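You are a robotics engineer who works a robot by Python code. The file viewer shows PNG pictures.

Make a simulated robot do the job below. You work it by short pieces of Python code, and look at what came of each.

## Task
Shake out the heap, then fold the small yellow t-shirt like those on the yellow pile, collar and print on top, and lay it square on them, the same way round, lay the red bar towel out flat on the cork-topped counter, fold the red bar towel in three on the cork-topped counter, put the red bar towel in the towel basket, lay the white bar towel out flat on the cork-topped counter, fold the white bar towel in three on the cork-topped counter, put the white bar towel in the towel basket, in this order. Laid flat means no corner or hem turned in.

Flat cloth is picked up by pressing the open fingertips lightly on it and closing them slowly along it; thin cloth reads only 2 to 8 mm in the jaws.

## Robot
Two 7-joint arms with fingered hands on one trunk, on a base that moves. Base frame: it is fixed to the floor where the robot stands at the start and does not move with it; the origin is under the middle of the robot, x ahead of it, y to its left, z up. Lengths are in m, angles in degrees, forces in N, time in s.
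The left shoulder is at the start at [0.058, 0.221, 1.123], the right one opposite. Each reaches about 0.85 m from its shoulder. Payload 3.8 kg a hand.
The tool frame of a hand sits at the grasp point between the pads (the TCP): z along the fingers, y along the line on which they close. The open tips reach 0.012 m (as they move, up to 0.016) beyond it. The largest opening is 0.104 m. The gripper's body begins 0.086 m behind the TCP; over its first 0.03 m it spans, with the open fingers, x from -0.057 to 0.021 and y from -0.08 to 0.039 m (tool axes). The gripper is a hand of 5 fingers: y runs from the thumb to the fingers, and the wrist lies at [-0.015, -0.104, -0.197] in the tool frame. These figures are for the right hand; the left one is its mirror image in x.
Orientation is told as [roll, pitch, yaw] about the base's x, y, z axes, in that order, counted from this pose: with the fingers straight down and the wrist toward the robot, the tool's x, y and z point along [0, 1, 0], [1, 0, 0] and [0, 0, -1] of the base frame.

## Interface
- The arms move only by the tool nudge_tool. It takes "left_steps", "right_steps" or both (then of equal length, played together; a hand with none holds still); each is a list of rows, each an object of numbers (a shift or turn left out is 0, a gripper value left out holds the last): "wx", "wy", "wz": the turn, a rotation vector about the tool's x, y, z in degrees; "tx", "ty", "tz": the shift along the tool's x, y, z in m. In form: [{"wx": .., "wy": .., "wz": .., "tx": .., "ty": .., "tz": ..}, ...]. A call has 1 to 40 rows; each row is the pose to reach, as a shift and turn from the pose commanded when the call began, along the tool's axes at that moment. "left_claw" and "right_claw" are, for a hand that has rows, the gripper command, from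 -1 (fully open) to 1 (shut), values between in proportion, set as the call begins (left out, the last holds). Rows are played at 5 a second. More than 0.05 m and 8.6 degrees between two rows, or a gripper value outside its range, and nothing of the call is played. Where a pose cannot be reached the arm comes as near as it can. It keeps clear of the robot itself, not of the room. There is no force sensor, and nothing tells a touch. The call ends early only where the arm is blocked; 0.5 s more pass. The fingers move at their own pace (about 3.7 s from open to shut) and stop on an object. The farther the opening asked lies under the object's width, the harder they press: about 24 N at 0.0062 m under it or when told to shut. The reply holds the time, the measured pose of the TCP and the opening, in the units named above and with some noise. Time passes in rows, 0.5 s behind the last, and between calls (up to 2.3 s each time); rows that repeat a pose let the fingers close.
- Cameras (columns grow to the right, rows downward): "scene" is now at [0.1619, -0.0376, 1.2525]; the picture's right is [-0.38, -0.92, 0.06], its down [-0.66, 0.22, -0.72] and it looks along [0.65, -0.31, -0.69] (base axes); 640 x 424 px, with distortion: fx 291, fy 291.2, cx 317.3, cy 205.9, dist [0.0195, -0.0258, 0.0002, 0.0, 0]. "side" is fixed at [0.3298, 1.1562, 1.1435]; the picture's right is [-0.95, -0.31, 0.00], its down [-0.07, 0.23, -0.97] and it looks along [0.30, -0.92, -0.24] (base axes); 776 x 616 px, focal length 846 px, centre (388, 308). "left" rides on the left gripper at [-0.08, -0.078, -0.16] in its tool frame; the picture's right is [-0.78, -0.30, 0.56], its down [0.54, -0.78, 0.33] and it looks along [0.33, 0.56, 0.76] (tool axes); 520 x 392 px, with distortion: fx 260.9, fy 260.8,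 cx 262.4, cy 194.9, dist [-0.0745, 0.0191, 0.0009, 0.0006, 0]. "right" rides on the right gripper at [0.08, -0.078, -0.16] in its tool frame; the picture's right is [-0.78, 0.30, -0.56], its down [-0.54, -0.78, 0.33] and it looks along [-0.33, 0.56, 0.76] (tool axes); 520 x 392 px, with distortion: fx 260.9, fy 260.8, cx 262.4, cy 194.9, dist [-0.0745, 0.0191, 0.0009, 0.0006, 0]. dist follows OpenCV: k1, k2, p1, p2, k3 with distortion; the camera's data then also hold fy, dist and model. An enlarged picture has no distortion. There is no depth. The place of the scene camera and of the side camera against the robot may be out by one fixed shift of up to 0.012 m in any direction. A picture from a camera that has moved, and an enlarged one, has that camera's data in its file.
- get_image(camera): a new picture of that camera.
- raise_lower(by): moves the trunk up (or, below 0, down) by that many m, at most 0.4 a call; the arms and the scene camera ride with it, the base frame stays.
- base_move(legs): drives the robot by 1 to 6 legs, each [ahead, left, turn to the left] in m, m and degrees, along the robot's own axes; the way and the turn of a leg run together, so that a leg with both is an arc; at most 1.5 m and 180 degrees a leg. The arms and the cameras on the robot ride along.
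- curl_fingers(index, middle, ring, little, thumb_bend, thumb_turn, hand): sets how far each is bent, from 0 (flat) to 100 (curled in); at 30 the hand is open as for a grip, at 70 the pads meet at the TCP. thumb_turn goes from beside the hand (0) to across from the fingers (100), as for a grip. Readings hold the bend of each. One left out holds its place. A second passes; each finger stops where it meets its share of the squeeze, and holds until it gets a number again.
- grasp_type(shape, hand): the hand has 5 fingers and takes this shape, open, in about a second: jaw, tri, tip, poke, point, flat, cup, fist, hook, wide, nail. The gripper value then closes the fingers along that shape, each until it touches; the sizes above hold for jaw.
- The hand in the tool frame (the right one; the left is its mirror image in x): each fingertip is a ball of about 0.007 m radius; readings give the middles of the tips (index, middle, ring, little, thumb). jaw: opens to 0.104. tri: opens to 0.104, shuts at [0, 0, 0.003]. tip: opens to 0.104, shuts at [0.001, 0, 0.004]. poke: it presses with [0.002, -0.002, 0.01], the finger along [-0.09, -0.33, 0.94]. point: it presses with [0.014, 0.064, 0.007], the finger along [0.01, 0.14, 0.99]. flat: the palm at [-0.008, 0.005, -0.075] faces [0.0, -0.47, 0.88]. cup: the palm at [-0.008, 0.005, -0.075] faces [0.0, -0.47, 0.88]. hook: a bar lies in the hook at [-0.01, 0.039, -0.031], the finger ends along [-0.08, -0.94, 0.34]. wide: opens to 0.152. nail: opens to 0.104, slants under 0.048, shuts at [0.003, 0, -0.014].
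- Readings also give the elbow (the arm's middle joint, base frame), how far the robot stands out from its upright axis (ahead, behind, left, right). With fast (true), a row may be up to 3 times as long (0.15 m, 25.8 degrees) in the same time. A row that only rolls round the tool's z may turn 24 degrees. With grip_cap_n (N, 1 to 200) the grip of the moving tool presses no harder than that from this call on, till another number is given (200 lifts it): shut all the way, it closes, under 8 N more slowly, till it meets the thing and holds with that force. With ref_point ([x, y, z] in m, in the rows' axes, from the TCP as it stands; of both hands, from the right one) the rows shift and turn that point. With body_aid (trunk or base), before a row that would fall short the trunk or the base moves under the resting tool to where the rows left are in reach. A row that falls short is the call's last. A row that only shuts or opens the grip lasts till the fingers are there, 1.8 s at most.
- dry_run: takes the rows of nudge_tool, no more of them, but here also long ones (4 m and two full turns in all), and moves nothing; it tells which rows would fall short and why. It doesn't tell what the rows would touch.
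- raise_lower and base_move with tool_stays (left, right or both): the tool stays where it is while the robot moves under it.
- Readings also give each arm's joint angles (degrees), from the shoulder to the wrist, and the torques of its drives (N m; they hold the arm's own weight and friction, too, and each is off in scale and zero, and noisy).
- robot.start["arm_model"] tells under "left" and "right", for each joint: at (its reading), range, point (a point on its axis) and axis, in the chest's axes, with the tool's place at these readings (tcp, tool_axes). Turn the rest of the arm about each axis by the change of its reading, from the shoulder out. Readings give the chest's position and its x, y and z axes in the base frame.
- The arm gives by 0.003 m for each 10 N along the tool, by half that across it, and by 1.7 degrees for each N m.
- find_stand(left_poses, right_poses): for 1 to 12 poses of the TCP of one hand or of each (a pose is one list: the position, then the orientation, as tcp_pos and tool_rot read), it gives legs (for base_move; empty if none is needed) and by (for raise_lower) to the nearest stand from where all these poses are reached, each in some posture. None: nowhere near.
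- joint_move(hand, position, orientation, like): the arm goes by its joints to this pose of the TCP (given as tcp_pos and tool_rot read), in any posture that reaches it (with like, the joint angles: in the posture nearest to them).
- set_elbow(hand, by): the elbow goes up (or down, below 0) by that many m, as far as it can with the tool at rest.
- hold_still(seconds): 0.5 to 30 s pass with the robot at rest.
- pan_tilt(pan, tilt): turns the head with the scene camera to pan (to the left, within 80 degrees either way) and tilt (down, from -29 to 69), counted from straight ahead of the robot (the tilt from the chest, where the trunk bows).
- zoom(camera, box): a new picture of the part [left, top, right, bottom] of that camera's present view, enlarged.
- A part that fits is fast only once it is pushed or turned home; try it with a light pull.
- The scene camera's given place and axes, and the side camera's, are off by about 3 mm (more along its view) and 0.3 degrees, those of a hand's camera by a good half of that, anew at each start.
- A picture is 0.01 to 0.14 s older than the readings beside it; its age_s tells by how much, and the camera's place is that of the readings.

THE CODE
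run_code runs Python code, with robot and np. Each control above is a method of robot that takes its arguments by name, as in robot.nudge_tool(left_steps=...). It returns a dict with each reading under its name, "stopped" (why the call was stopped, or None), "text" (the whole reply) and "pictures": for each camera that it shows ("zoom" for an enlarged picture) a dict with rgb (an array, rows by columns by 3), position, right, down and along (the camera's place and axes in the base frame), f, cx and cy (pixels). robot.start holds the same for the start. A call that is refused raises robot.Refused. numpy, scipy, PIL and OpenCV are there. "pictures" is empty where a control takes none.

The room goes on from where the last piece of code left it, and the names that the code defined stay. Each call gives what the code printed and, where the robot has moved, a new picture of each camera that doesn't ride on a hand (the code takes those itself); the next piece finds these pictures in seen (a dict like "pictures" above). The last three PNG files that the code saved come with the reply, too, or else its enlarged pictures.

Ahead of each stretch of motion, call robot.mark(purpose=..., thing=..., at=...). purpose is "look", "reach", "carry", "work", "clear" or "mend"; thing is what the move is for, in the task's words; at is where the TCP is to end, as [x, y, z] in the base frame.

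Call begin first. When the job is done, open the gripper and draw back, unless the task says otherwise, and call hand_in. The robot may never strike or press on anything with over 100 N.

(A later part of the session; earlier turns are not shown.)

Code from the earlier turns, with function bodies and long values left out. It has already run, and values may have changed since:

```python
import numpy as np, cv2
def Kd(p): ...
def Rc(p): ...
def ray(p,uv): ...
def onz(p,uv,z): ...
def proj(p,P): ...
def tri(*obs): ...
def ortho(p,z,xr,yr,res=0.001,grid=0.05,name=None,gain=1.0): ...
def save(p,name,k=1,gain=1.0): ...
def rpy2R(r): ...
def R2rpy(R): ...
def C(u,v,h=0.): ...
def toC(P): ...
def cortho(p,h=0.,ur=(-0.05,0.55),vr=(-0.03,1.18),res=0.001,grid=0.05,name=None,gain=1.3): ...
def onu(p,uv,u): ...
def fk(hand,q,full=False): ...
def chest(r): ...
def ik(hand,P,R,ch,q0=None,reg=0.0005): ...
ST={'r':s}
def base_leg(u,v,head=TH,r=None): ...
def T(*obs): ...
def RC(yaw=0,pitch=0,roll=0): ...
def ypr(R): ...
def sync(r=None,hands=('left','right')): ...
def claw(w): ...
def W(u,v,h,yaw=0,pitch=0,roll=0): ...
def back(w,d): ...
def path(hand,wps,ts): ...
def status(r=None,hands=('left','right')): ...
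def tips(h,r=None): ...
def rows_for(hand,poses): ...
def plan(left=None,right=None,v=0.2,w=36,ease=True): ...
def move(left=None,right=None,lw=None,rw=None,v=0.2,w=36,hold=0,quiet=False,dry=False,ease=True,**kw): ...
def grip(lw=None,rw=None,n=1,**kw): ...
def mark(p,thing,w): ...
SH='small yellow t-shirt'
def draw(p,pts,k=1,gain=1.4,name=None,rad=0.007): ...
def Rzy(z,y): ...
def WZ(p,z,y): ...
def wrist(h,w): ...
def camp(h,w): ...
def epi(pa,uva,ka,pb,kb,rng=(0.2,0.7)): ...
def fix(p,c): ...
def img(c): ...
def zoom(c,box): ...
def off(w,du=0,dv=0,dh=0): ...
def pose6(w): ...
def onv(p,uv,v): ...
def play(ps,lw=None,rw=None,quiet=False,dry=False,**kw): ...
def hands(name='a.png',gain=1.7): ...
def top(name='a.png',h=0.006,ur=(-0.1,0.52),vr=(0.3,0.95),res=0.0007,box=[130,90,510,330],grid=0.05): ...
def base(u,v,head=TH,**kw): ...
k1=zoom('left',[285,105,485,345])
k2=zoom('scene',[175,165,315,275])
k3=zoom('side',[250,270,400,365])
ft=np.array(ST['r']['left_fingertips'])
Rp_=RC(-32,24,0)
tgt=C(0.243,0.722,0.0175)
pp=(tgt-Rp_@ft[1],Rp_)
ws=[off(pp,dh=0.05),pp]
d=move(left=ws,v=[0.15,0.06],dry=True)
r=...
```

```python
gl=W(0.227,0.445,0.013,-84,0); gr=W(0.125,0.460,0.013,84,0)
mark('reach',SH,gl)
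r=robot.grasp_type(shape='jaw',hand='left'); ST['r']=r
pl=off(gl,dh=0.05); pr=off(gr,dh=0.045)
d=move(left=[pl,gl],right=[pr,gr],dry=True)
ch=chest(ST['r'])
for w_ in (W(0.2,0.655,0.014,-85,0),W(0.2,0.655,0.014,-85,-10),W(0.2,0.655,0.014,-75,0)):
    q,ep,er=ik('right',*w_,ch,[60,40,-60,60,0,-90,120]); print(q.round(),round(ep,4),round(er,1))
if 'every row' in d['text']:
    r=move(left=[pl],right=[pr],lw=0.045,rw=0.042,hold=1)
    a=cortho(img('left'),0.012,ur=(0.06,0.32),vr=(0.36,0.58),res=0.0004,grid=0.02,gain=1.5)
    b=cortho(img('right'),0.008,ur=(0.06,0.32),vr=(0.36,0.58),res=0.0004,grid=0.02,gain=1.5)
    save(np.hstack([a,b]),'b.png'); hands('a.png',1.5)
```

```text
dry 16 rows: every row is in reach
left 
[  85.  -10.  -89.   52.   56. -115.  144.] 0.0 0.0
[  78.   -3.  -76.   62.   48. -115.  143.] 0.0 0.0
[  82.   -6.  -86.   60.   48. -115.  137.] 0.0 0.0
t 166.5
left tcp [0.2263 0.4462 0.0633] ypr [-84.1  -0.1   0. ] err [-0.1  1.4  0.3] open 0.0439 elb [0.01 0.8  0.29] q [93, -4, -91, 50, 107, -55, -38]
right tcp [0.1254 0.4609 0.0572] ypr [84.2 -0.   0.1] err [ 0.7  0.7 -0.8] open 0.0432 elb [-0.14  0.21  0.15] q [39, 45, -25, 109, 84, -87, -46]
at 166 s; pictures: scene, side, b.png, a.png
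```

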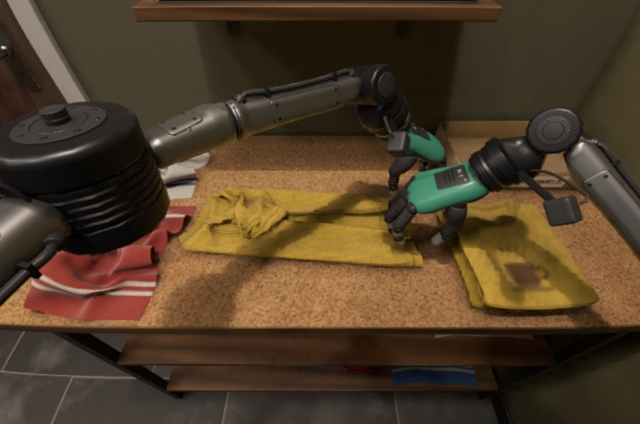

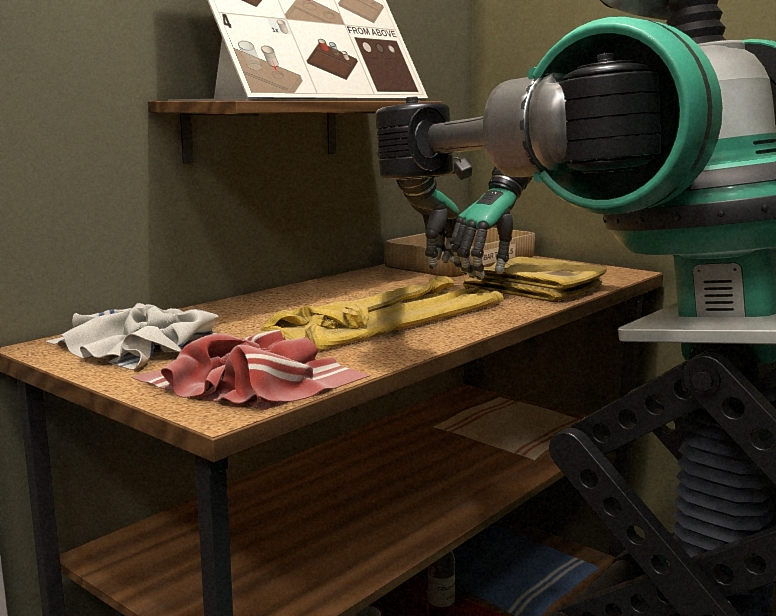

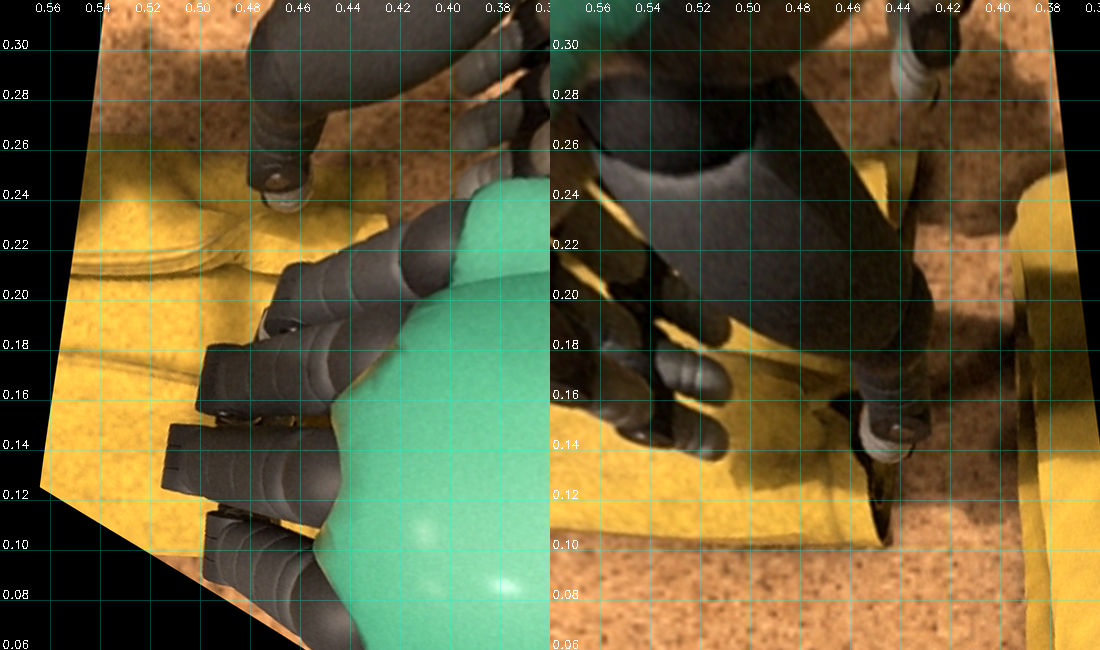

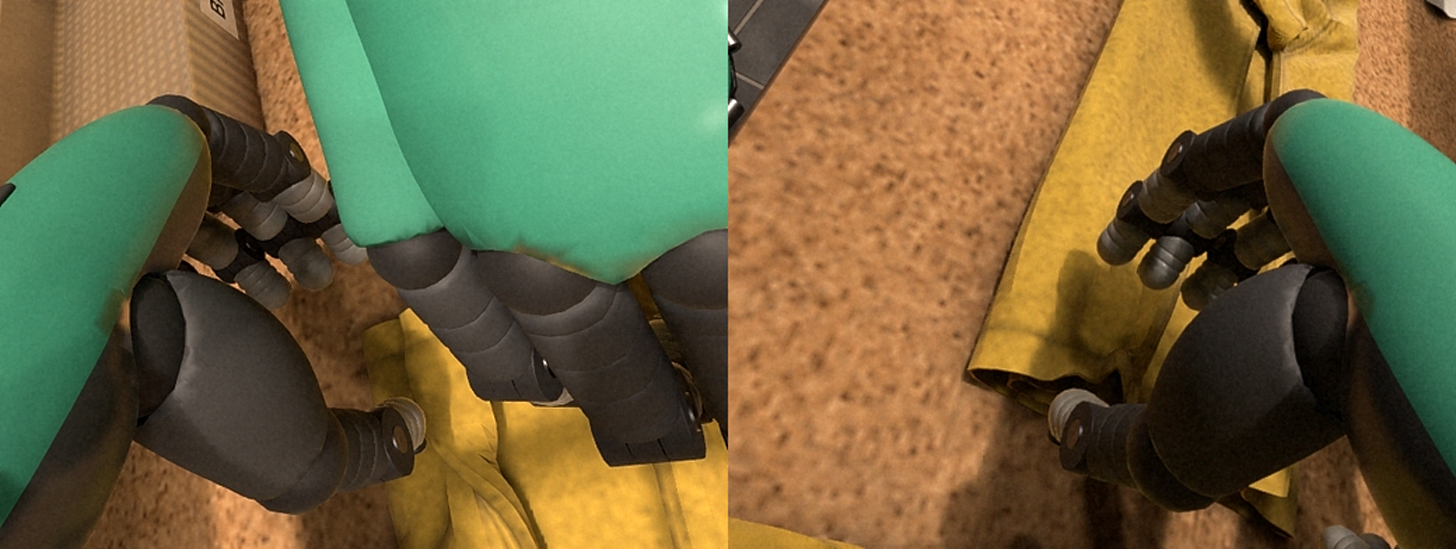

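```python
gl=W(0.229,0.441,0.013,-86,0); gr=W(0.123,0.459,0.0135,86,2)
mark('reach',SH,gl)
r=move(left=[gl],right=[gr],v=0.06,hold=1)
print(tips('left'),tips('right')); hands('a.png',1.6)
r=play({'left':[off(gl,dh=-0.0005)]*7,'right':[off(gr,dh=-0.001)]*7},lw=0,rw=0)
print(tips('left'),tips('right')); hands('b.png',1.6); save(zoom('side',[380,230,560,340]),'c.png',1.5,1.5)
```

```text
t 168.1
left tcp [0.2285 0.4411 0.0163] ypr [-86.   -0.1  -0.1] err [-0.4  0.3  3.3] open 0.0446 elb [0.   0.77 0.26] q [88, -8, -90, 41, 106, -54, -46]
right tcp [0.1229 0.4602 0.0142] ypr [85.8  2.  -0.3] err [0.3 1.1 0.7] open 0.0428 elb [-0.16  0.21  0.14] q [34, 45, -25, 106, 83, -82, -53]
[[0.2253 0.4108 0.0119]
 [0.242  0.412  0.0115]
 [0.2589 0.4131 0.0165]
 [0.2727 0.4121 0.0285]
 [0.2253 0.4716 0.0134]] [[0.1196 0.4887 0.0112]
 [0.1358 0.488  0.0111]
 [0.153  0.4873 0.0153]
 [0.1681 0.4872 0.0275]
 [0.1198 0.4318 0.0105]]
t 170.4
left tcp [0.228  0.442  0.0157] ypr [-86.1  -0.    0. ] err [-0.5  1.3  3.2] open 0.0009 elb [0.01 0.78 0.26] q [87, -8, -90, 42, 106, -54, -46]
right tcp [0.1225 0.461  0.0145] ypr [85.9  1.9 -0.4] err [0.3 2.  2. ] open 0.0 elb [-0.16  0.21  0.14] q [34, 45, -25, 106, 83, -82, -53]
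[[0.2232 0.4397 0.0117]
 [0.2374 0.4415 0.0114]
 [0.2563 0.4431 0.0142]
 [0.2711 0.443  0.0272]
 [0.227  0.4555 0.013 ]] [[0.1162 0.4637 0.011 ]
 [0.1333 0.4633 0.0104]
 [0.1505 0.4577 0.014 ]
 [0.1652 0.4589 0.0261]
 [0.1217 0.4509 0.0106]]
at 172 s; pictures: scene, side, a.png, b.png, c.png
```

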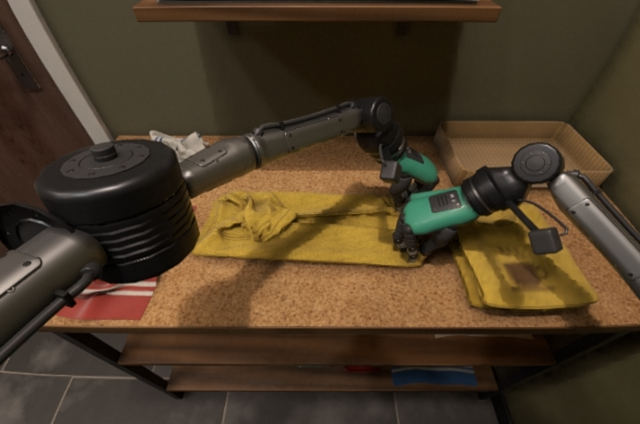

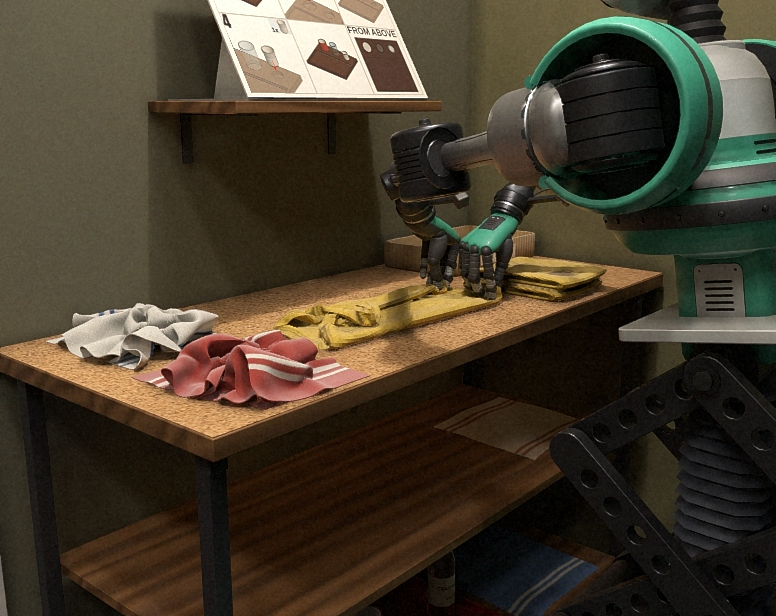

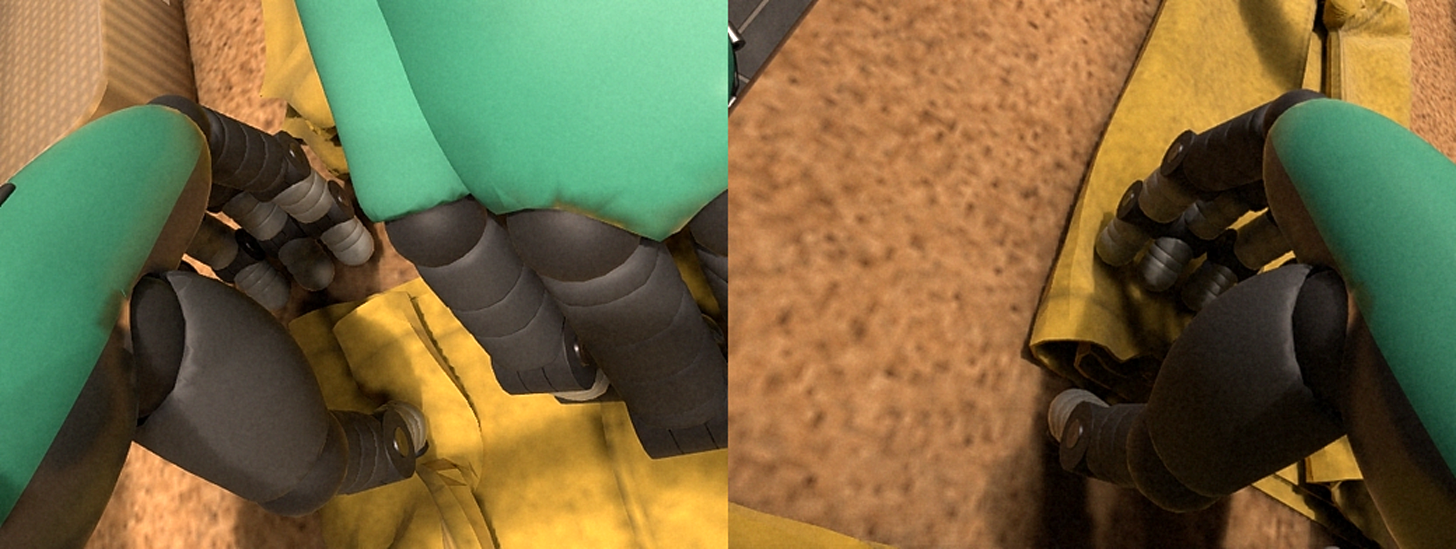

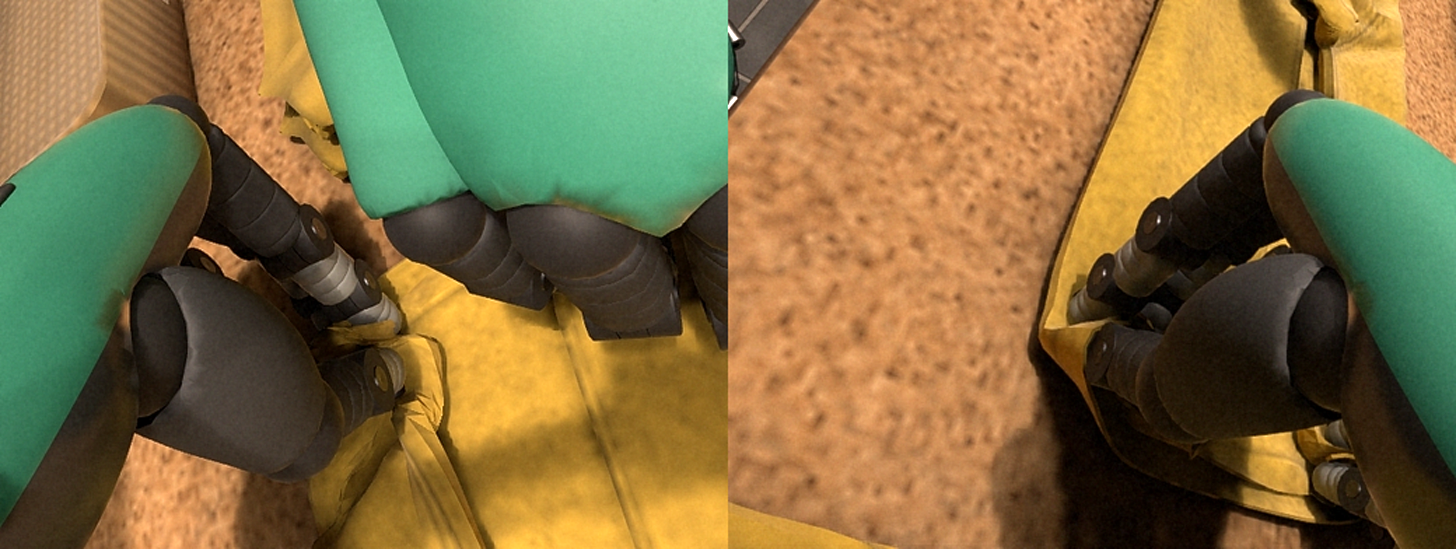

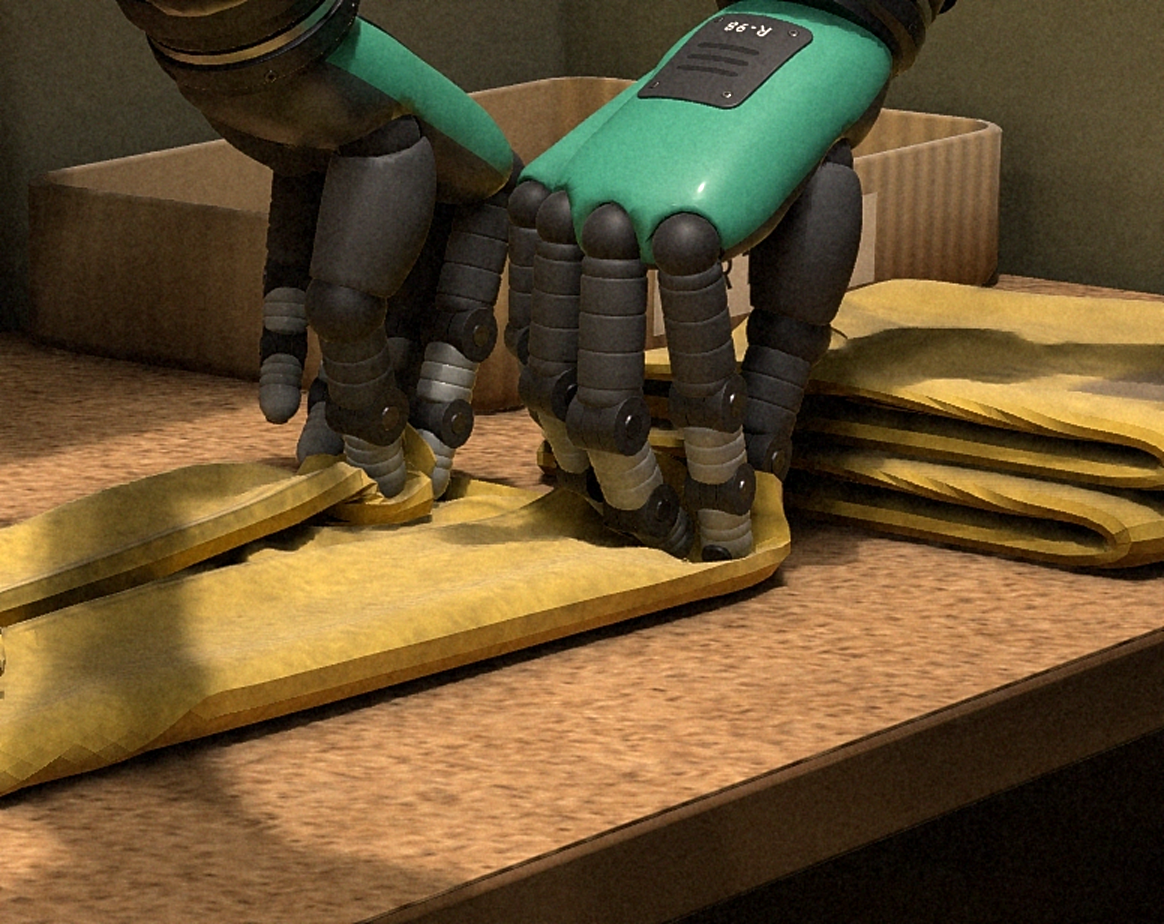

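```python
Rw=[W(0.127,0.495,0.062,86,0),W(0.136,0.595,0.108,86,-8),W(0.147,0.715,0.105,86,-14),W(0.156,0.812,0.056,86,-18)]
Lw=[W(0.233,0.477,0.062,-83,8),W(0.242,0.578,0.108,-78,20),W(0.253,0.698,0.105,-78,26),W(0.262,0.796,0.056,-82,26)]
print([wrist('left',w_) for w_ in Lw])
d=move(left=Lw,right=Rw,v=0.13,dry=True)
if 'every row' in d['text']:
    mark('work',SH,Rw[-1])
    r=move(left=Lw,right=Rw,v=0.13)
    top('a.png',h=0.012,box=[110,100,510,350]); hands('b.png',1.4); save(zoom('side',[220,240,560,390]),'c.png',1.6,1.5)
```

```text
[array([0.232 , 0.6083, 0.2426]), array([0.2223, 0.7426, 0.2575]), array([0.2303, 0.877 , 0.2365]), array([0.2518, 0.9762, 0.1875])]
dry 17 rows: every row is in reach
left 
t 176.6
left tcp [0.2621 0.7973 0.0565] ypr [-82.2  26.   -0.1] err [0.6 1.1 0.5] open 0.0 elb [-0.07  1.03  0.23] q [72, 45, -65, 64, 134, -68, -84]
right tcp [0.1566 0.8125 0.0561] ypr [ 85.9 -18.    0. ] err [0.7 0.2 0.1] open 0.0 elb [0.   0.49 0.26] q [87, -11, -79, 55, 79, -76, -22]
at 177 s; pictures: scene, side, a.png, b.png, c.png
```

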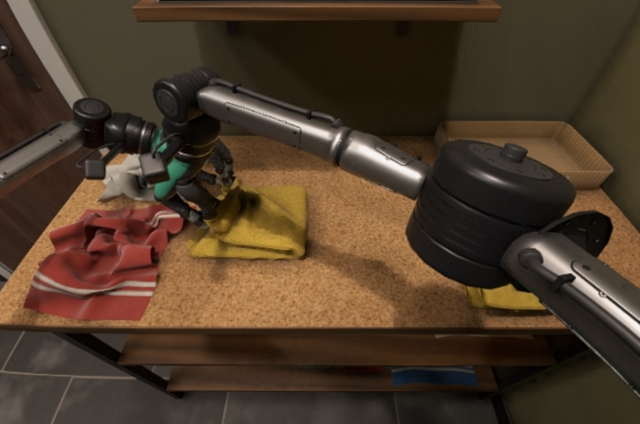

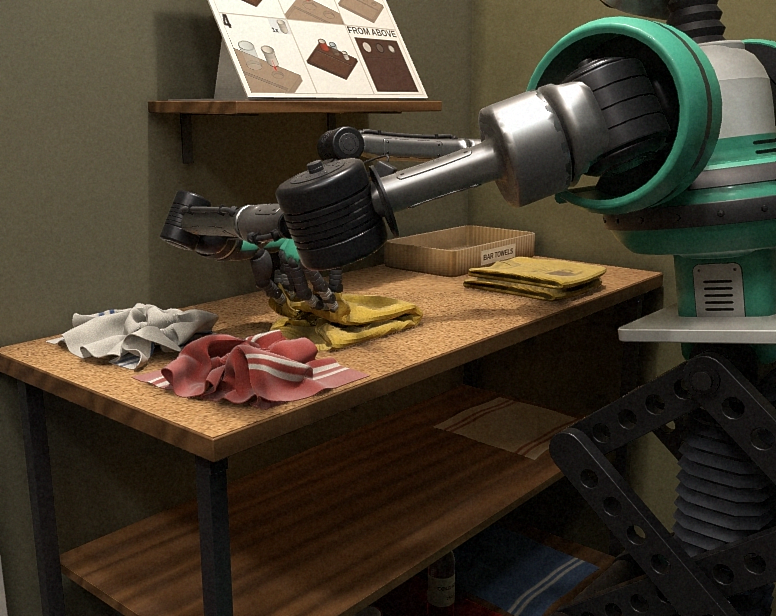

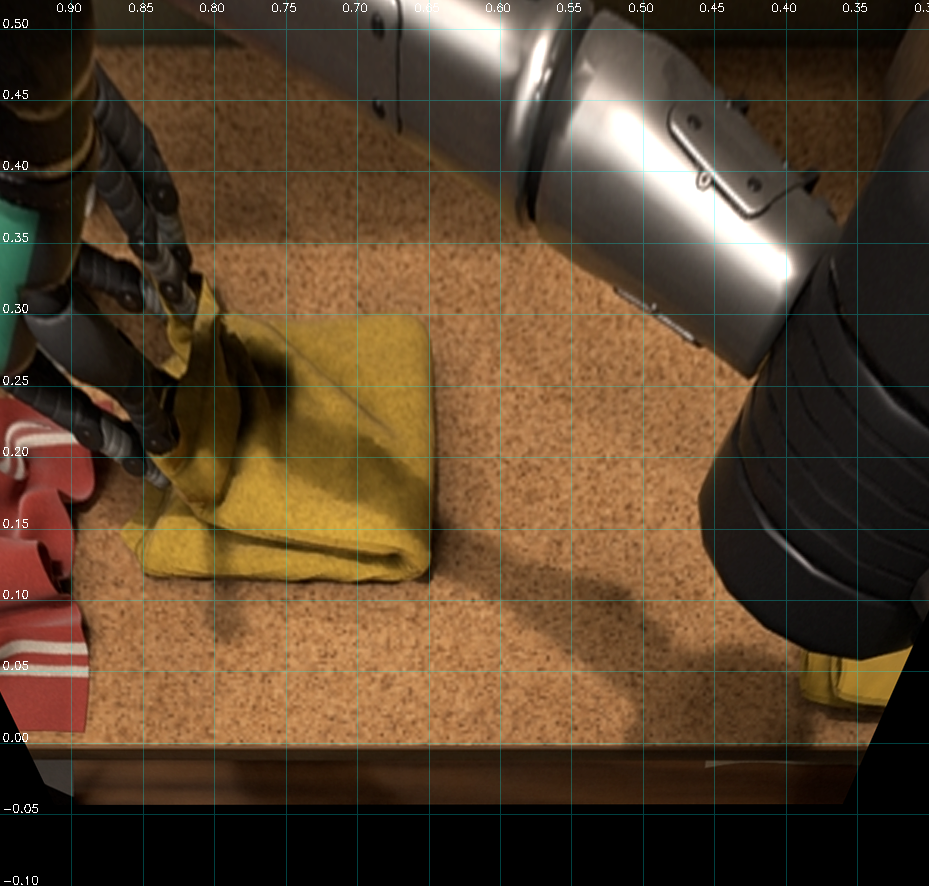

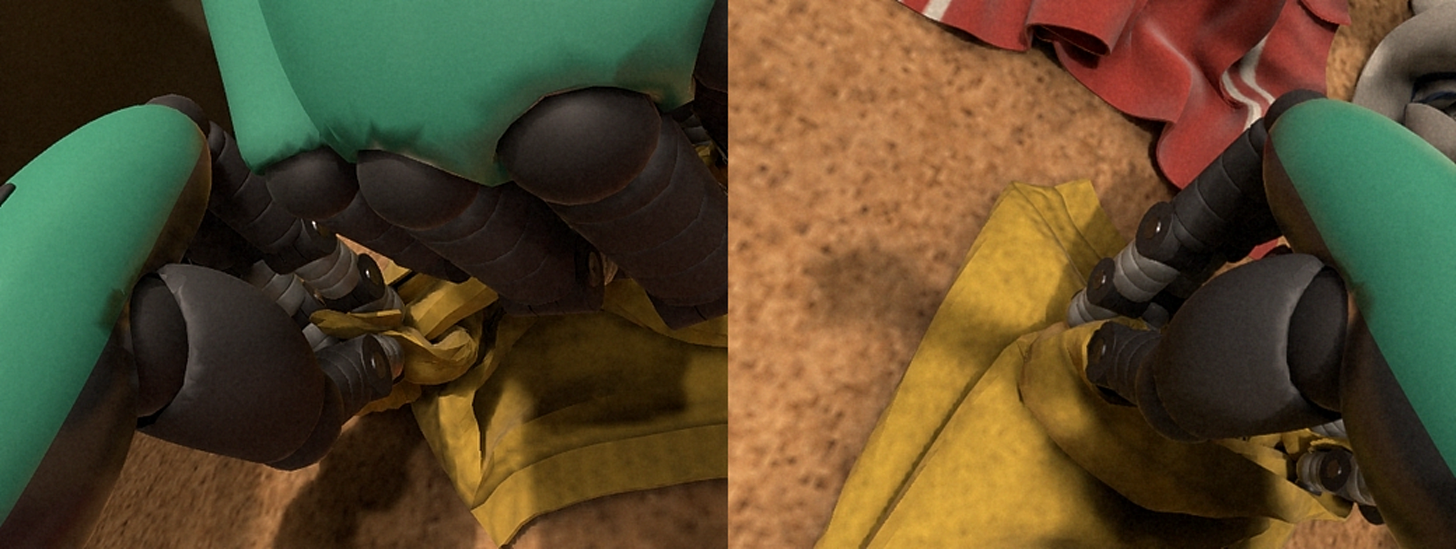

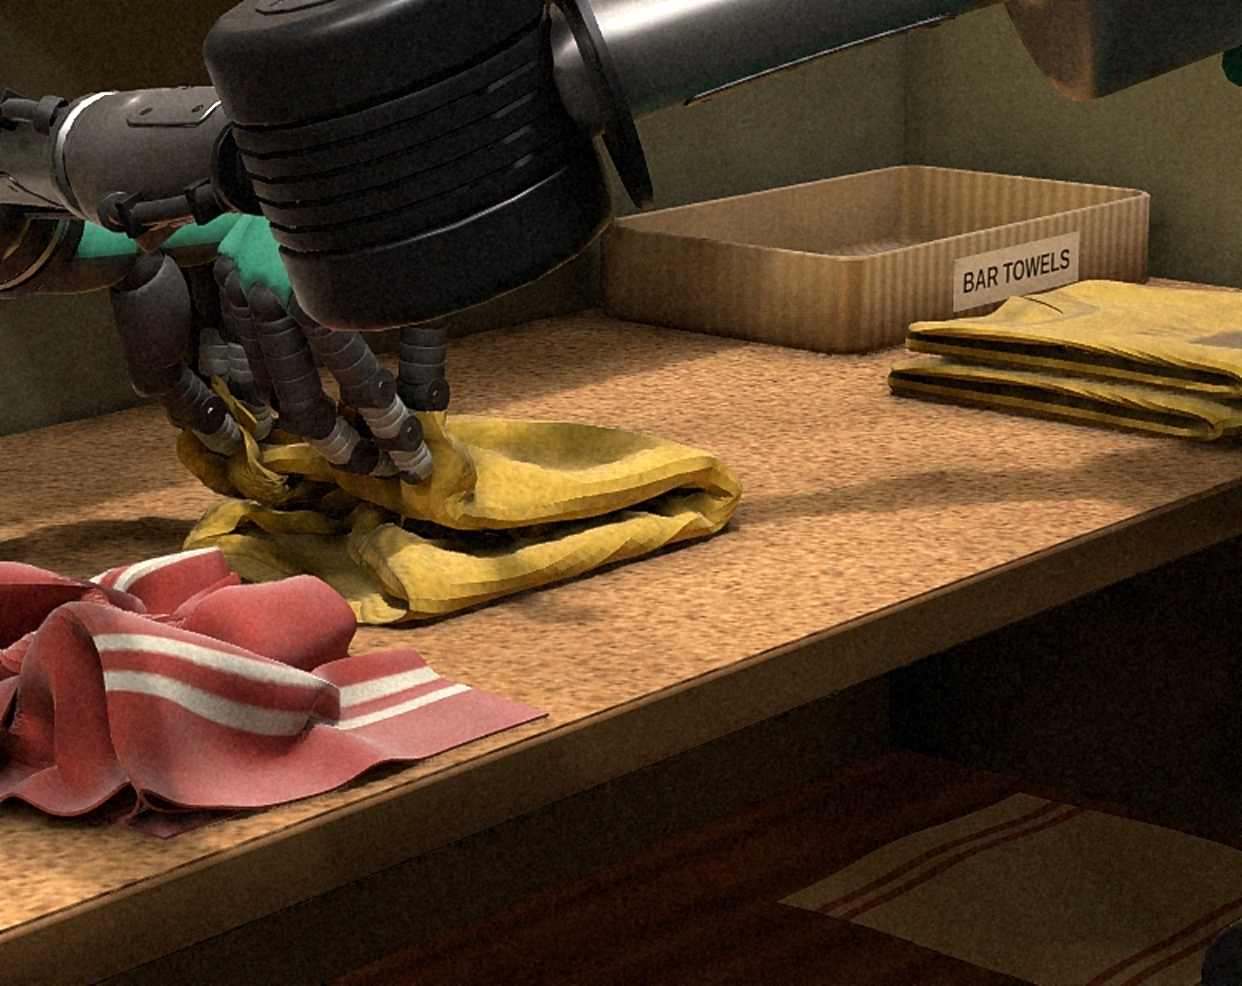

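```python
l1=W(0.251,0.800,0.043,-82,28); r1=W(0.144,0.816,0.043,86,-20)
mark('work',SH,r1)
move(left=[l1],right=[r1],v=0.05,quiet=True)
mark('clear',SH,r1)
move(left=[off(l1,dv=0.017,dh=0.004)],right=[off(r1,dv=0.017,dh=0.004)],lw=0.03,rw=0.03,v=0.018,hold=1,quiet=True)
l2=W(0.253,0.84,0.075,-82,26); r2=W(0.145,0.853,0.075,86,-18)
l3=W(0.22,0.93,0.14,-60,15); r3=W(0.14,0.78,0.13,60,-8)
l4=W(0.17,0.96,0.16,-40,10); r4=W(0.16,0.60,0.125,5,0)
d=move(left=[l2,l3,l4],right=[r2,r3,r4],dry=True)
r=move(left=[l2,l3,l4],right=[r2,r3,r4],v=[0.08,0.2,0.22],w=40,lw=0.05,rw=0.05)
top('a.png',h=0.02,box=[110,100,510,350]); save(np.hstack([img('left')['rgb'],img('right')['rgb']]),'b.png',1.4,1.4); save(zoom('side',[240,260,460,370]),'c.png',1.6,1.5)
```

```text
dry 15 rows: every row is in reach
left 
t 183.0
left tcp [0.1701 0.9613 0.16  ] ypr [-40.   10.1   0.2] err [ 0.6  1.1 -0. ] open 0.0497 elb [-0.25  1.14  0.32] q [78, 90, -66, 109, 111, -49, -29]
right tcp [0.16   0.6002 0.1248] ypr [ 5.  -0.  -0.1] err [ 0.1  0.2 -0.2] open 0.0485 elb [-0.02  0.26  0.32] q [100, 36, -90, 118, 54, -82, 79]
at 183 s; pictures: scene, side, a.png, b.png, c.png
```

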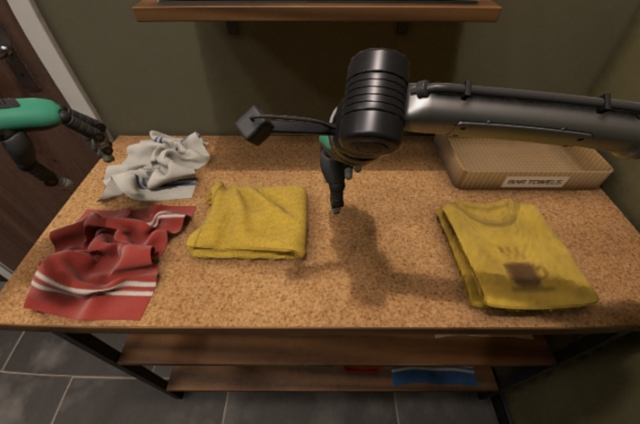

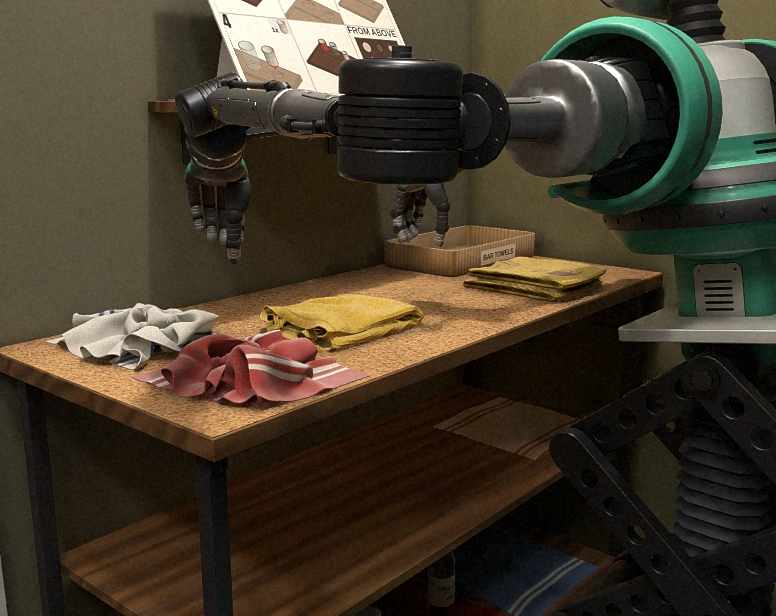

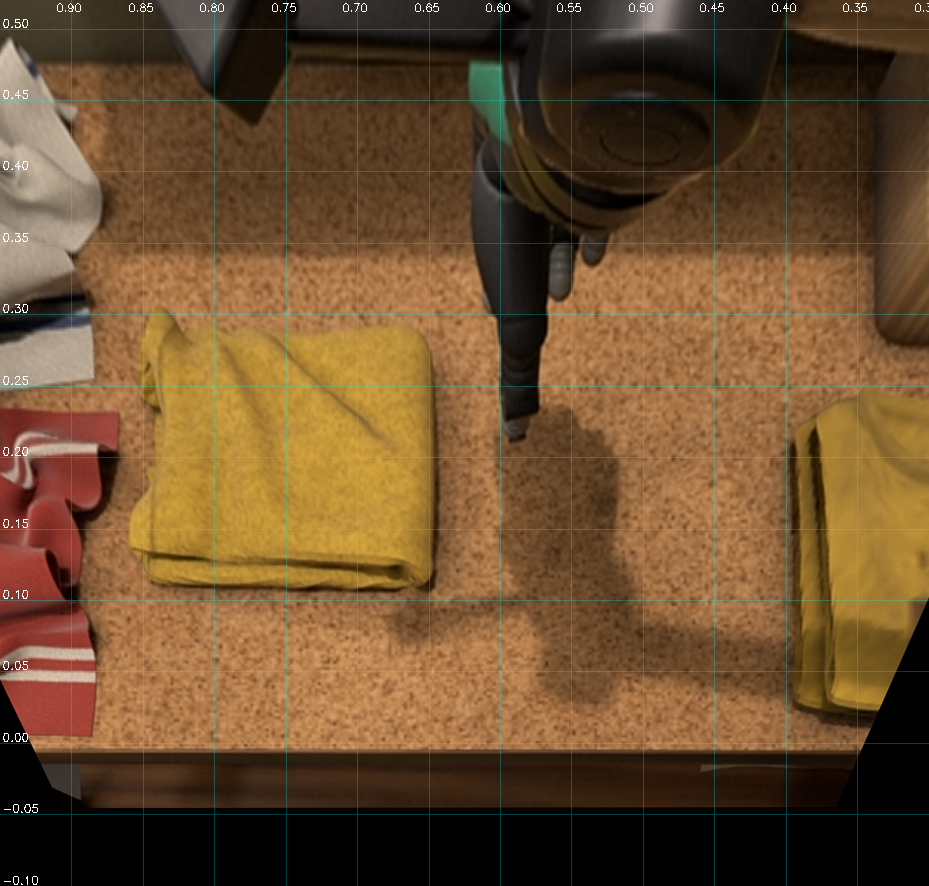

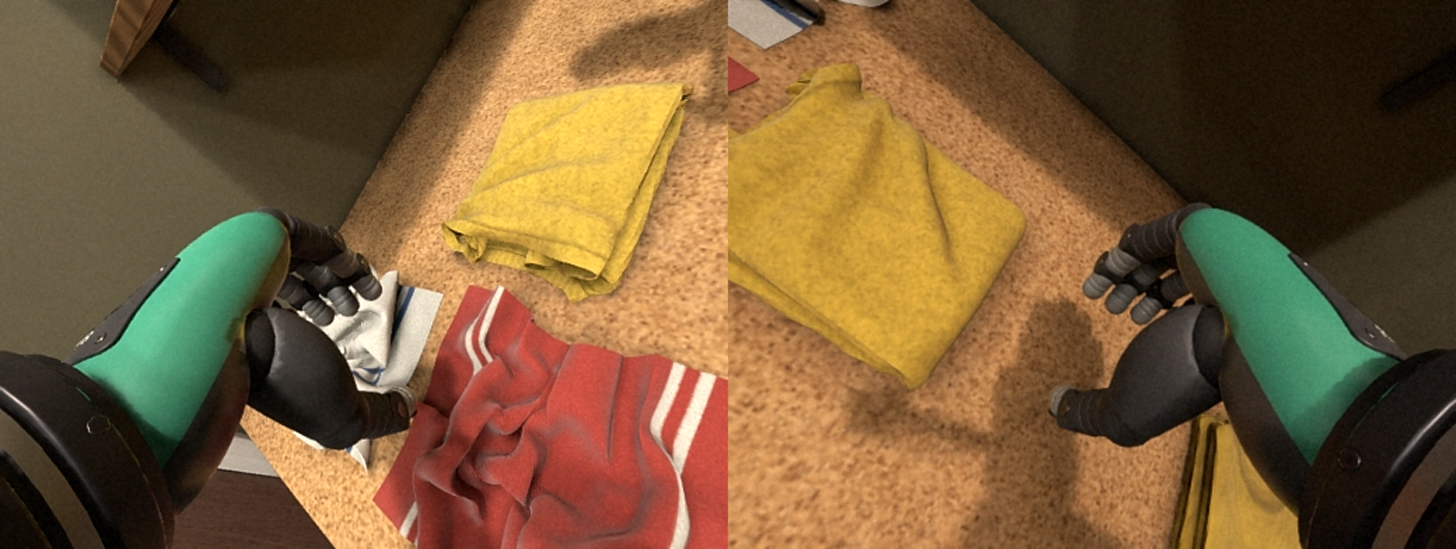

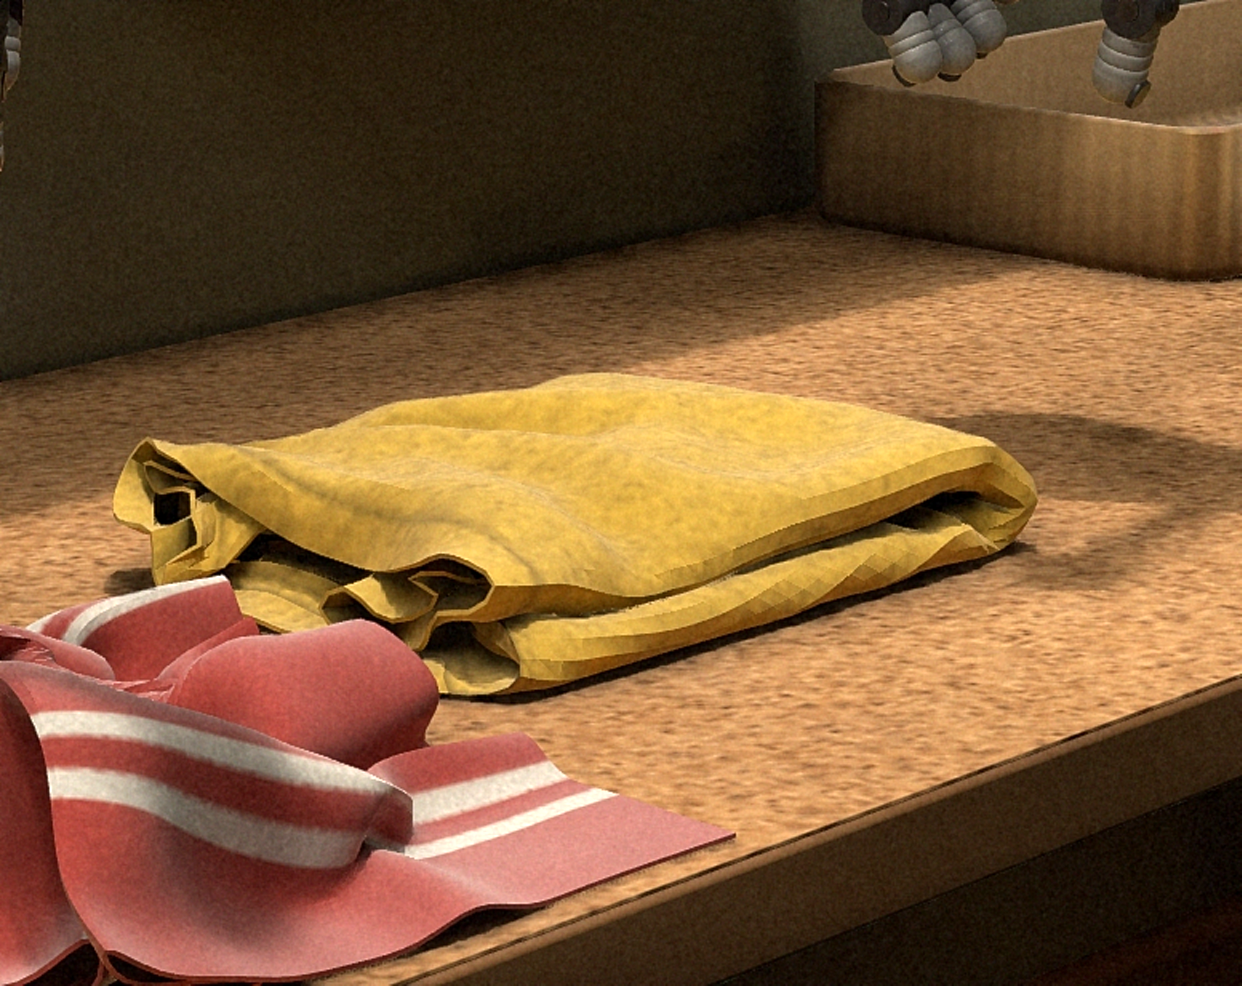

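```python
pz=zoom('scene',[420,180,620,330]); a=cortho(pz,0.038,ur=(-0.02,0.28),vr=(0.16,0.44),res=0.0005,grid=0.02,gain=1.5)
b=cortho(img('right'),0.014,ur=(0.06,0.36),vr=(0.60,0.88),res=0.0005,grid=0.02,gain=1.3)
save(np.hstack([a,b]),'a.png')
gr=W(0.201,0.663,0.0165,-86,-6)
ws=[W(0.19,0.64,0.09,-50,-3),off(gr,dh=0.04),gr]
d=move(right=ws,v=[0.15,0.12,0.07],w=40,dry=True)
```

```text
Traceback (most recent call last):
  File "code73", line 4, in <module>
    save(np.hstack([a,b]),'a.png')
         ~~~~~~~~~^^^^^^^
ValueError: all the input array dimensions except for the concatenation axis must match exactly, but along dimension 0, the array at index 0 has size 601 and the array at index 1 has size 600
at 183 s; pictures: 316_zoom.png
```

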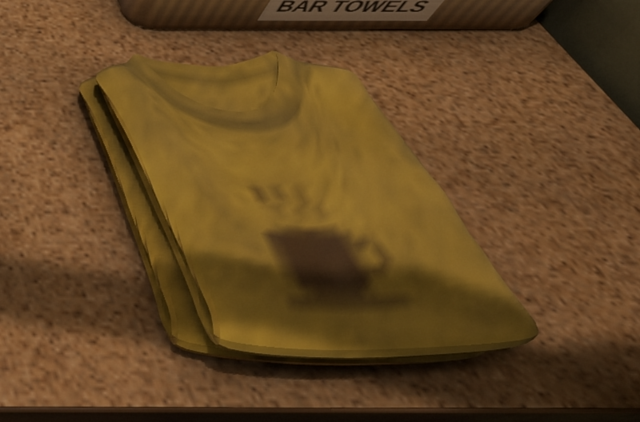

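```python
def hs(*ims):
    n=min(i.shape[0] for i in ims); return np.hstack([i[:n] for i in ims])
save(hs(a,b),'a.png')
gr=W(0.201,0.663,0.0165,-86,-6)
ws=[W(0.19,0.64,0.09,-50,-3),off(gr,dh=0.04),gr]
d=move(right=ws,v=[0.15,0.12,0.07],w=40,dry=True)
```

```text
dry 19 rows: every row is in reach
right
at 183 s; pictures: scene, side, a.png
```

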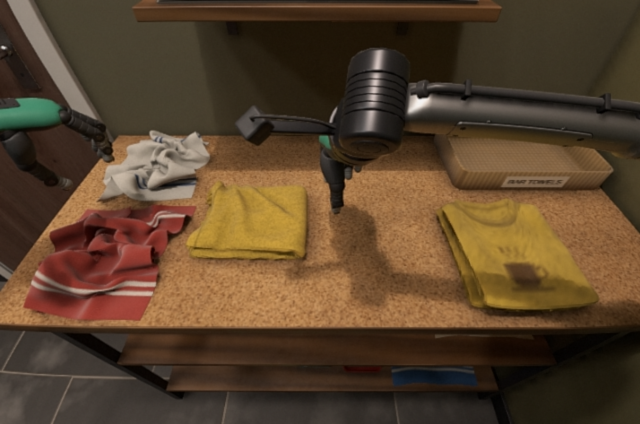

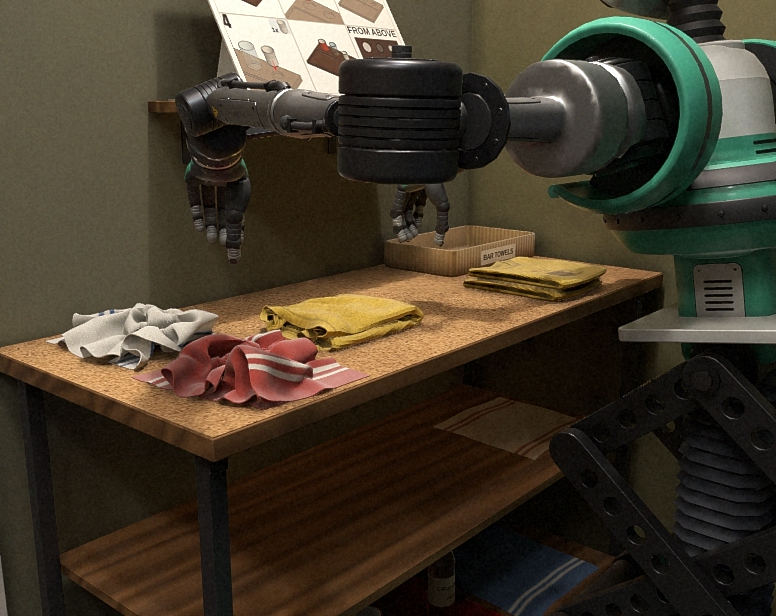

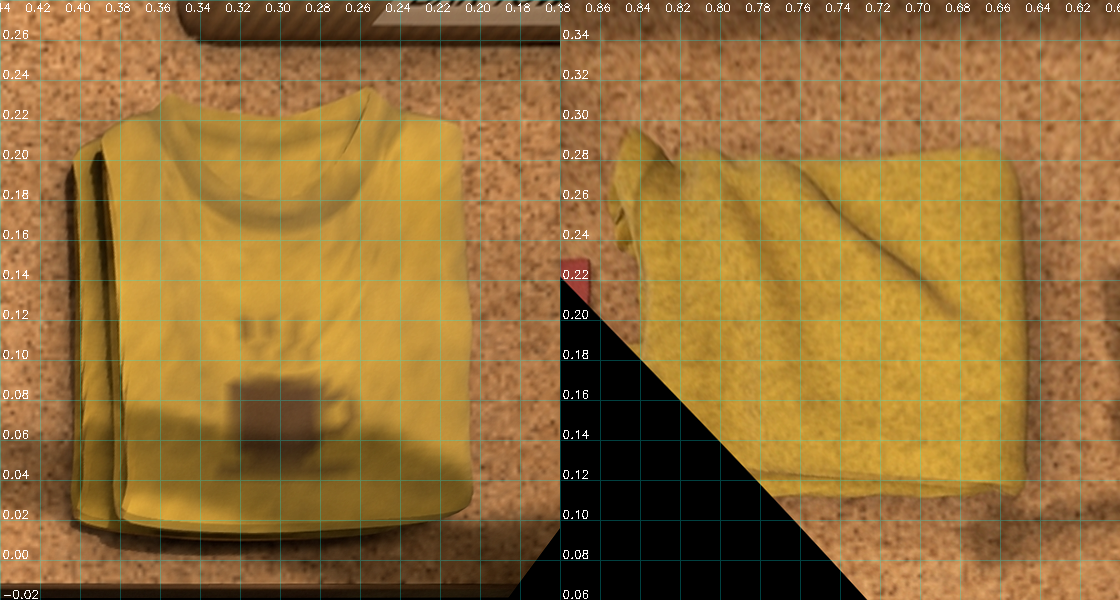

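```python
gr=W(0.200,0.663,0.0165,-88,-6)
ws=[W(0.19,0.64,0.09,-50,-3),off(gr,dh=0.04),gr]
mark('reach',SH,gr)
r=move(right=ws,v=[0.15,0.12,0.07],w=40,rw=0.048,hold=1)
print(tips('right')); save(zoom('right',[100,90,380,340]),'a.png',2,1.5)
r=play({'right':[off(gr,dh=-0.001),off(gr,dh=-0.002)]+[off(gr,dh=-0.003)]*6},rw=0)
print(tips('right')); save(zoom('right',[100,90,380,340]),'b.png',2,1.5); save(zoom('side',[240,240,460,370]),'c.png',1.6,1.5)
```

```text
t 187.2
right tcp [0.2006 0.6643 0.0174] ypr [-87.9  -6.3   0.1] err [1.  1.  0.9] open 0.0485 elb [0.01 0.47 0.27] q [90, -7, -94, 55, 68, -109, 149]
[[0.2074 0.6343 0.0097]
 [0.1902 0.6333 0.0097]
 [0.1744 0.6322 0.0137]
 [0.1598 0.6277 0.0257]
 [0.1976 0.6958 0.0186]]
t 189.2
right tcp [0.2003 0.6643 0.0154] ypr [-87.9  -6.5   0.1] err [0.7 1.1 1.9] open 0.0108 elb [0.01 0.47 0.27] q [90, -7, -94, 55, 68, -109, 149]
[[0.2064 0.6632 0.0106]
 [0.1891 0.6616 0.0103]
 [0.1721 0.6568 0.0136]
 [0.1574 0.6556 0.0268]
 [0.1992 0.6939 0.0156]]
at 190 s; pictures: scene, side, a.png, b.png, c.png
```

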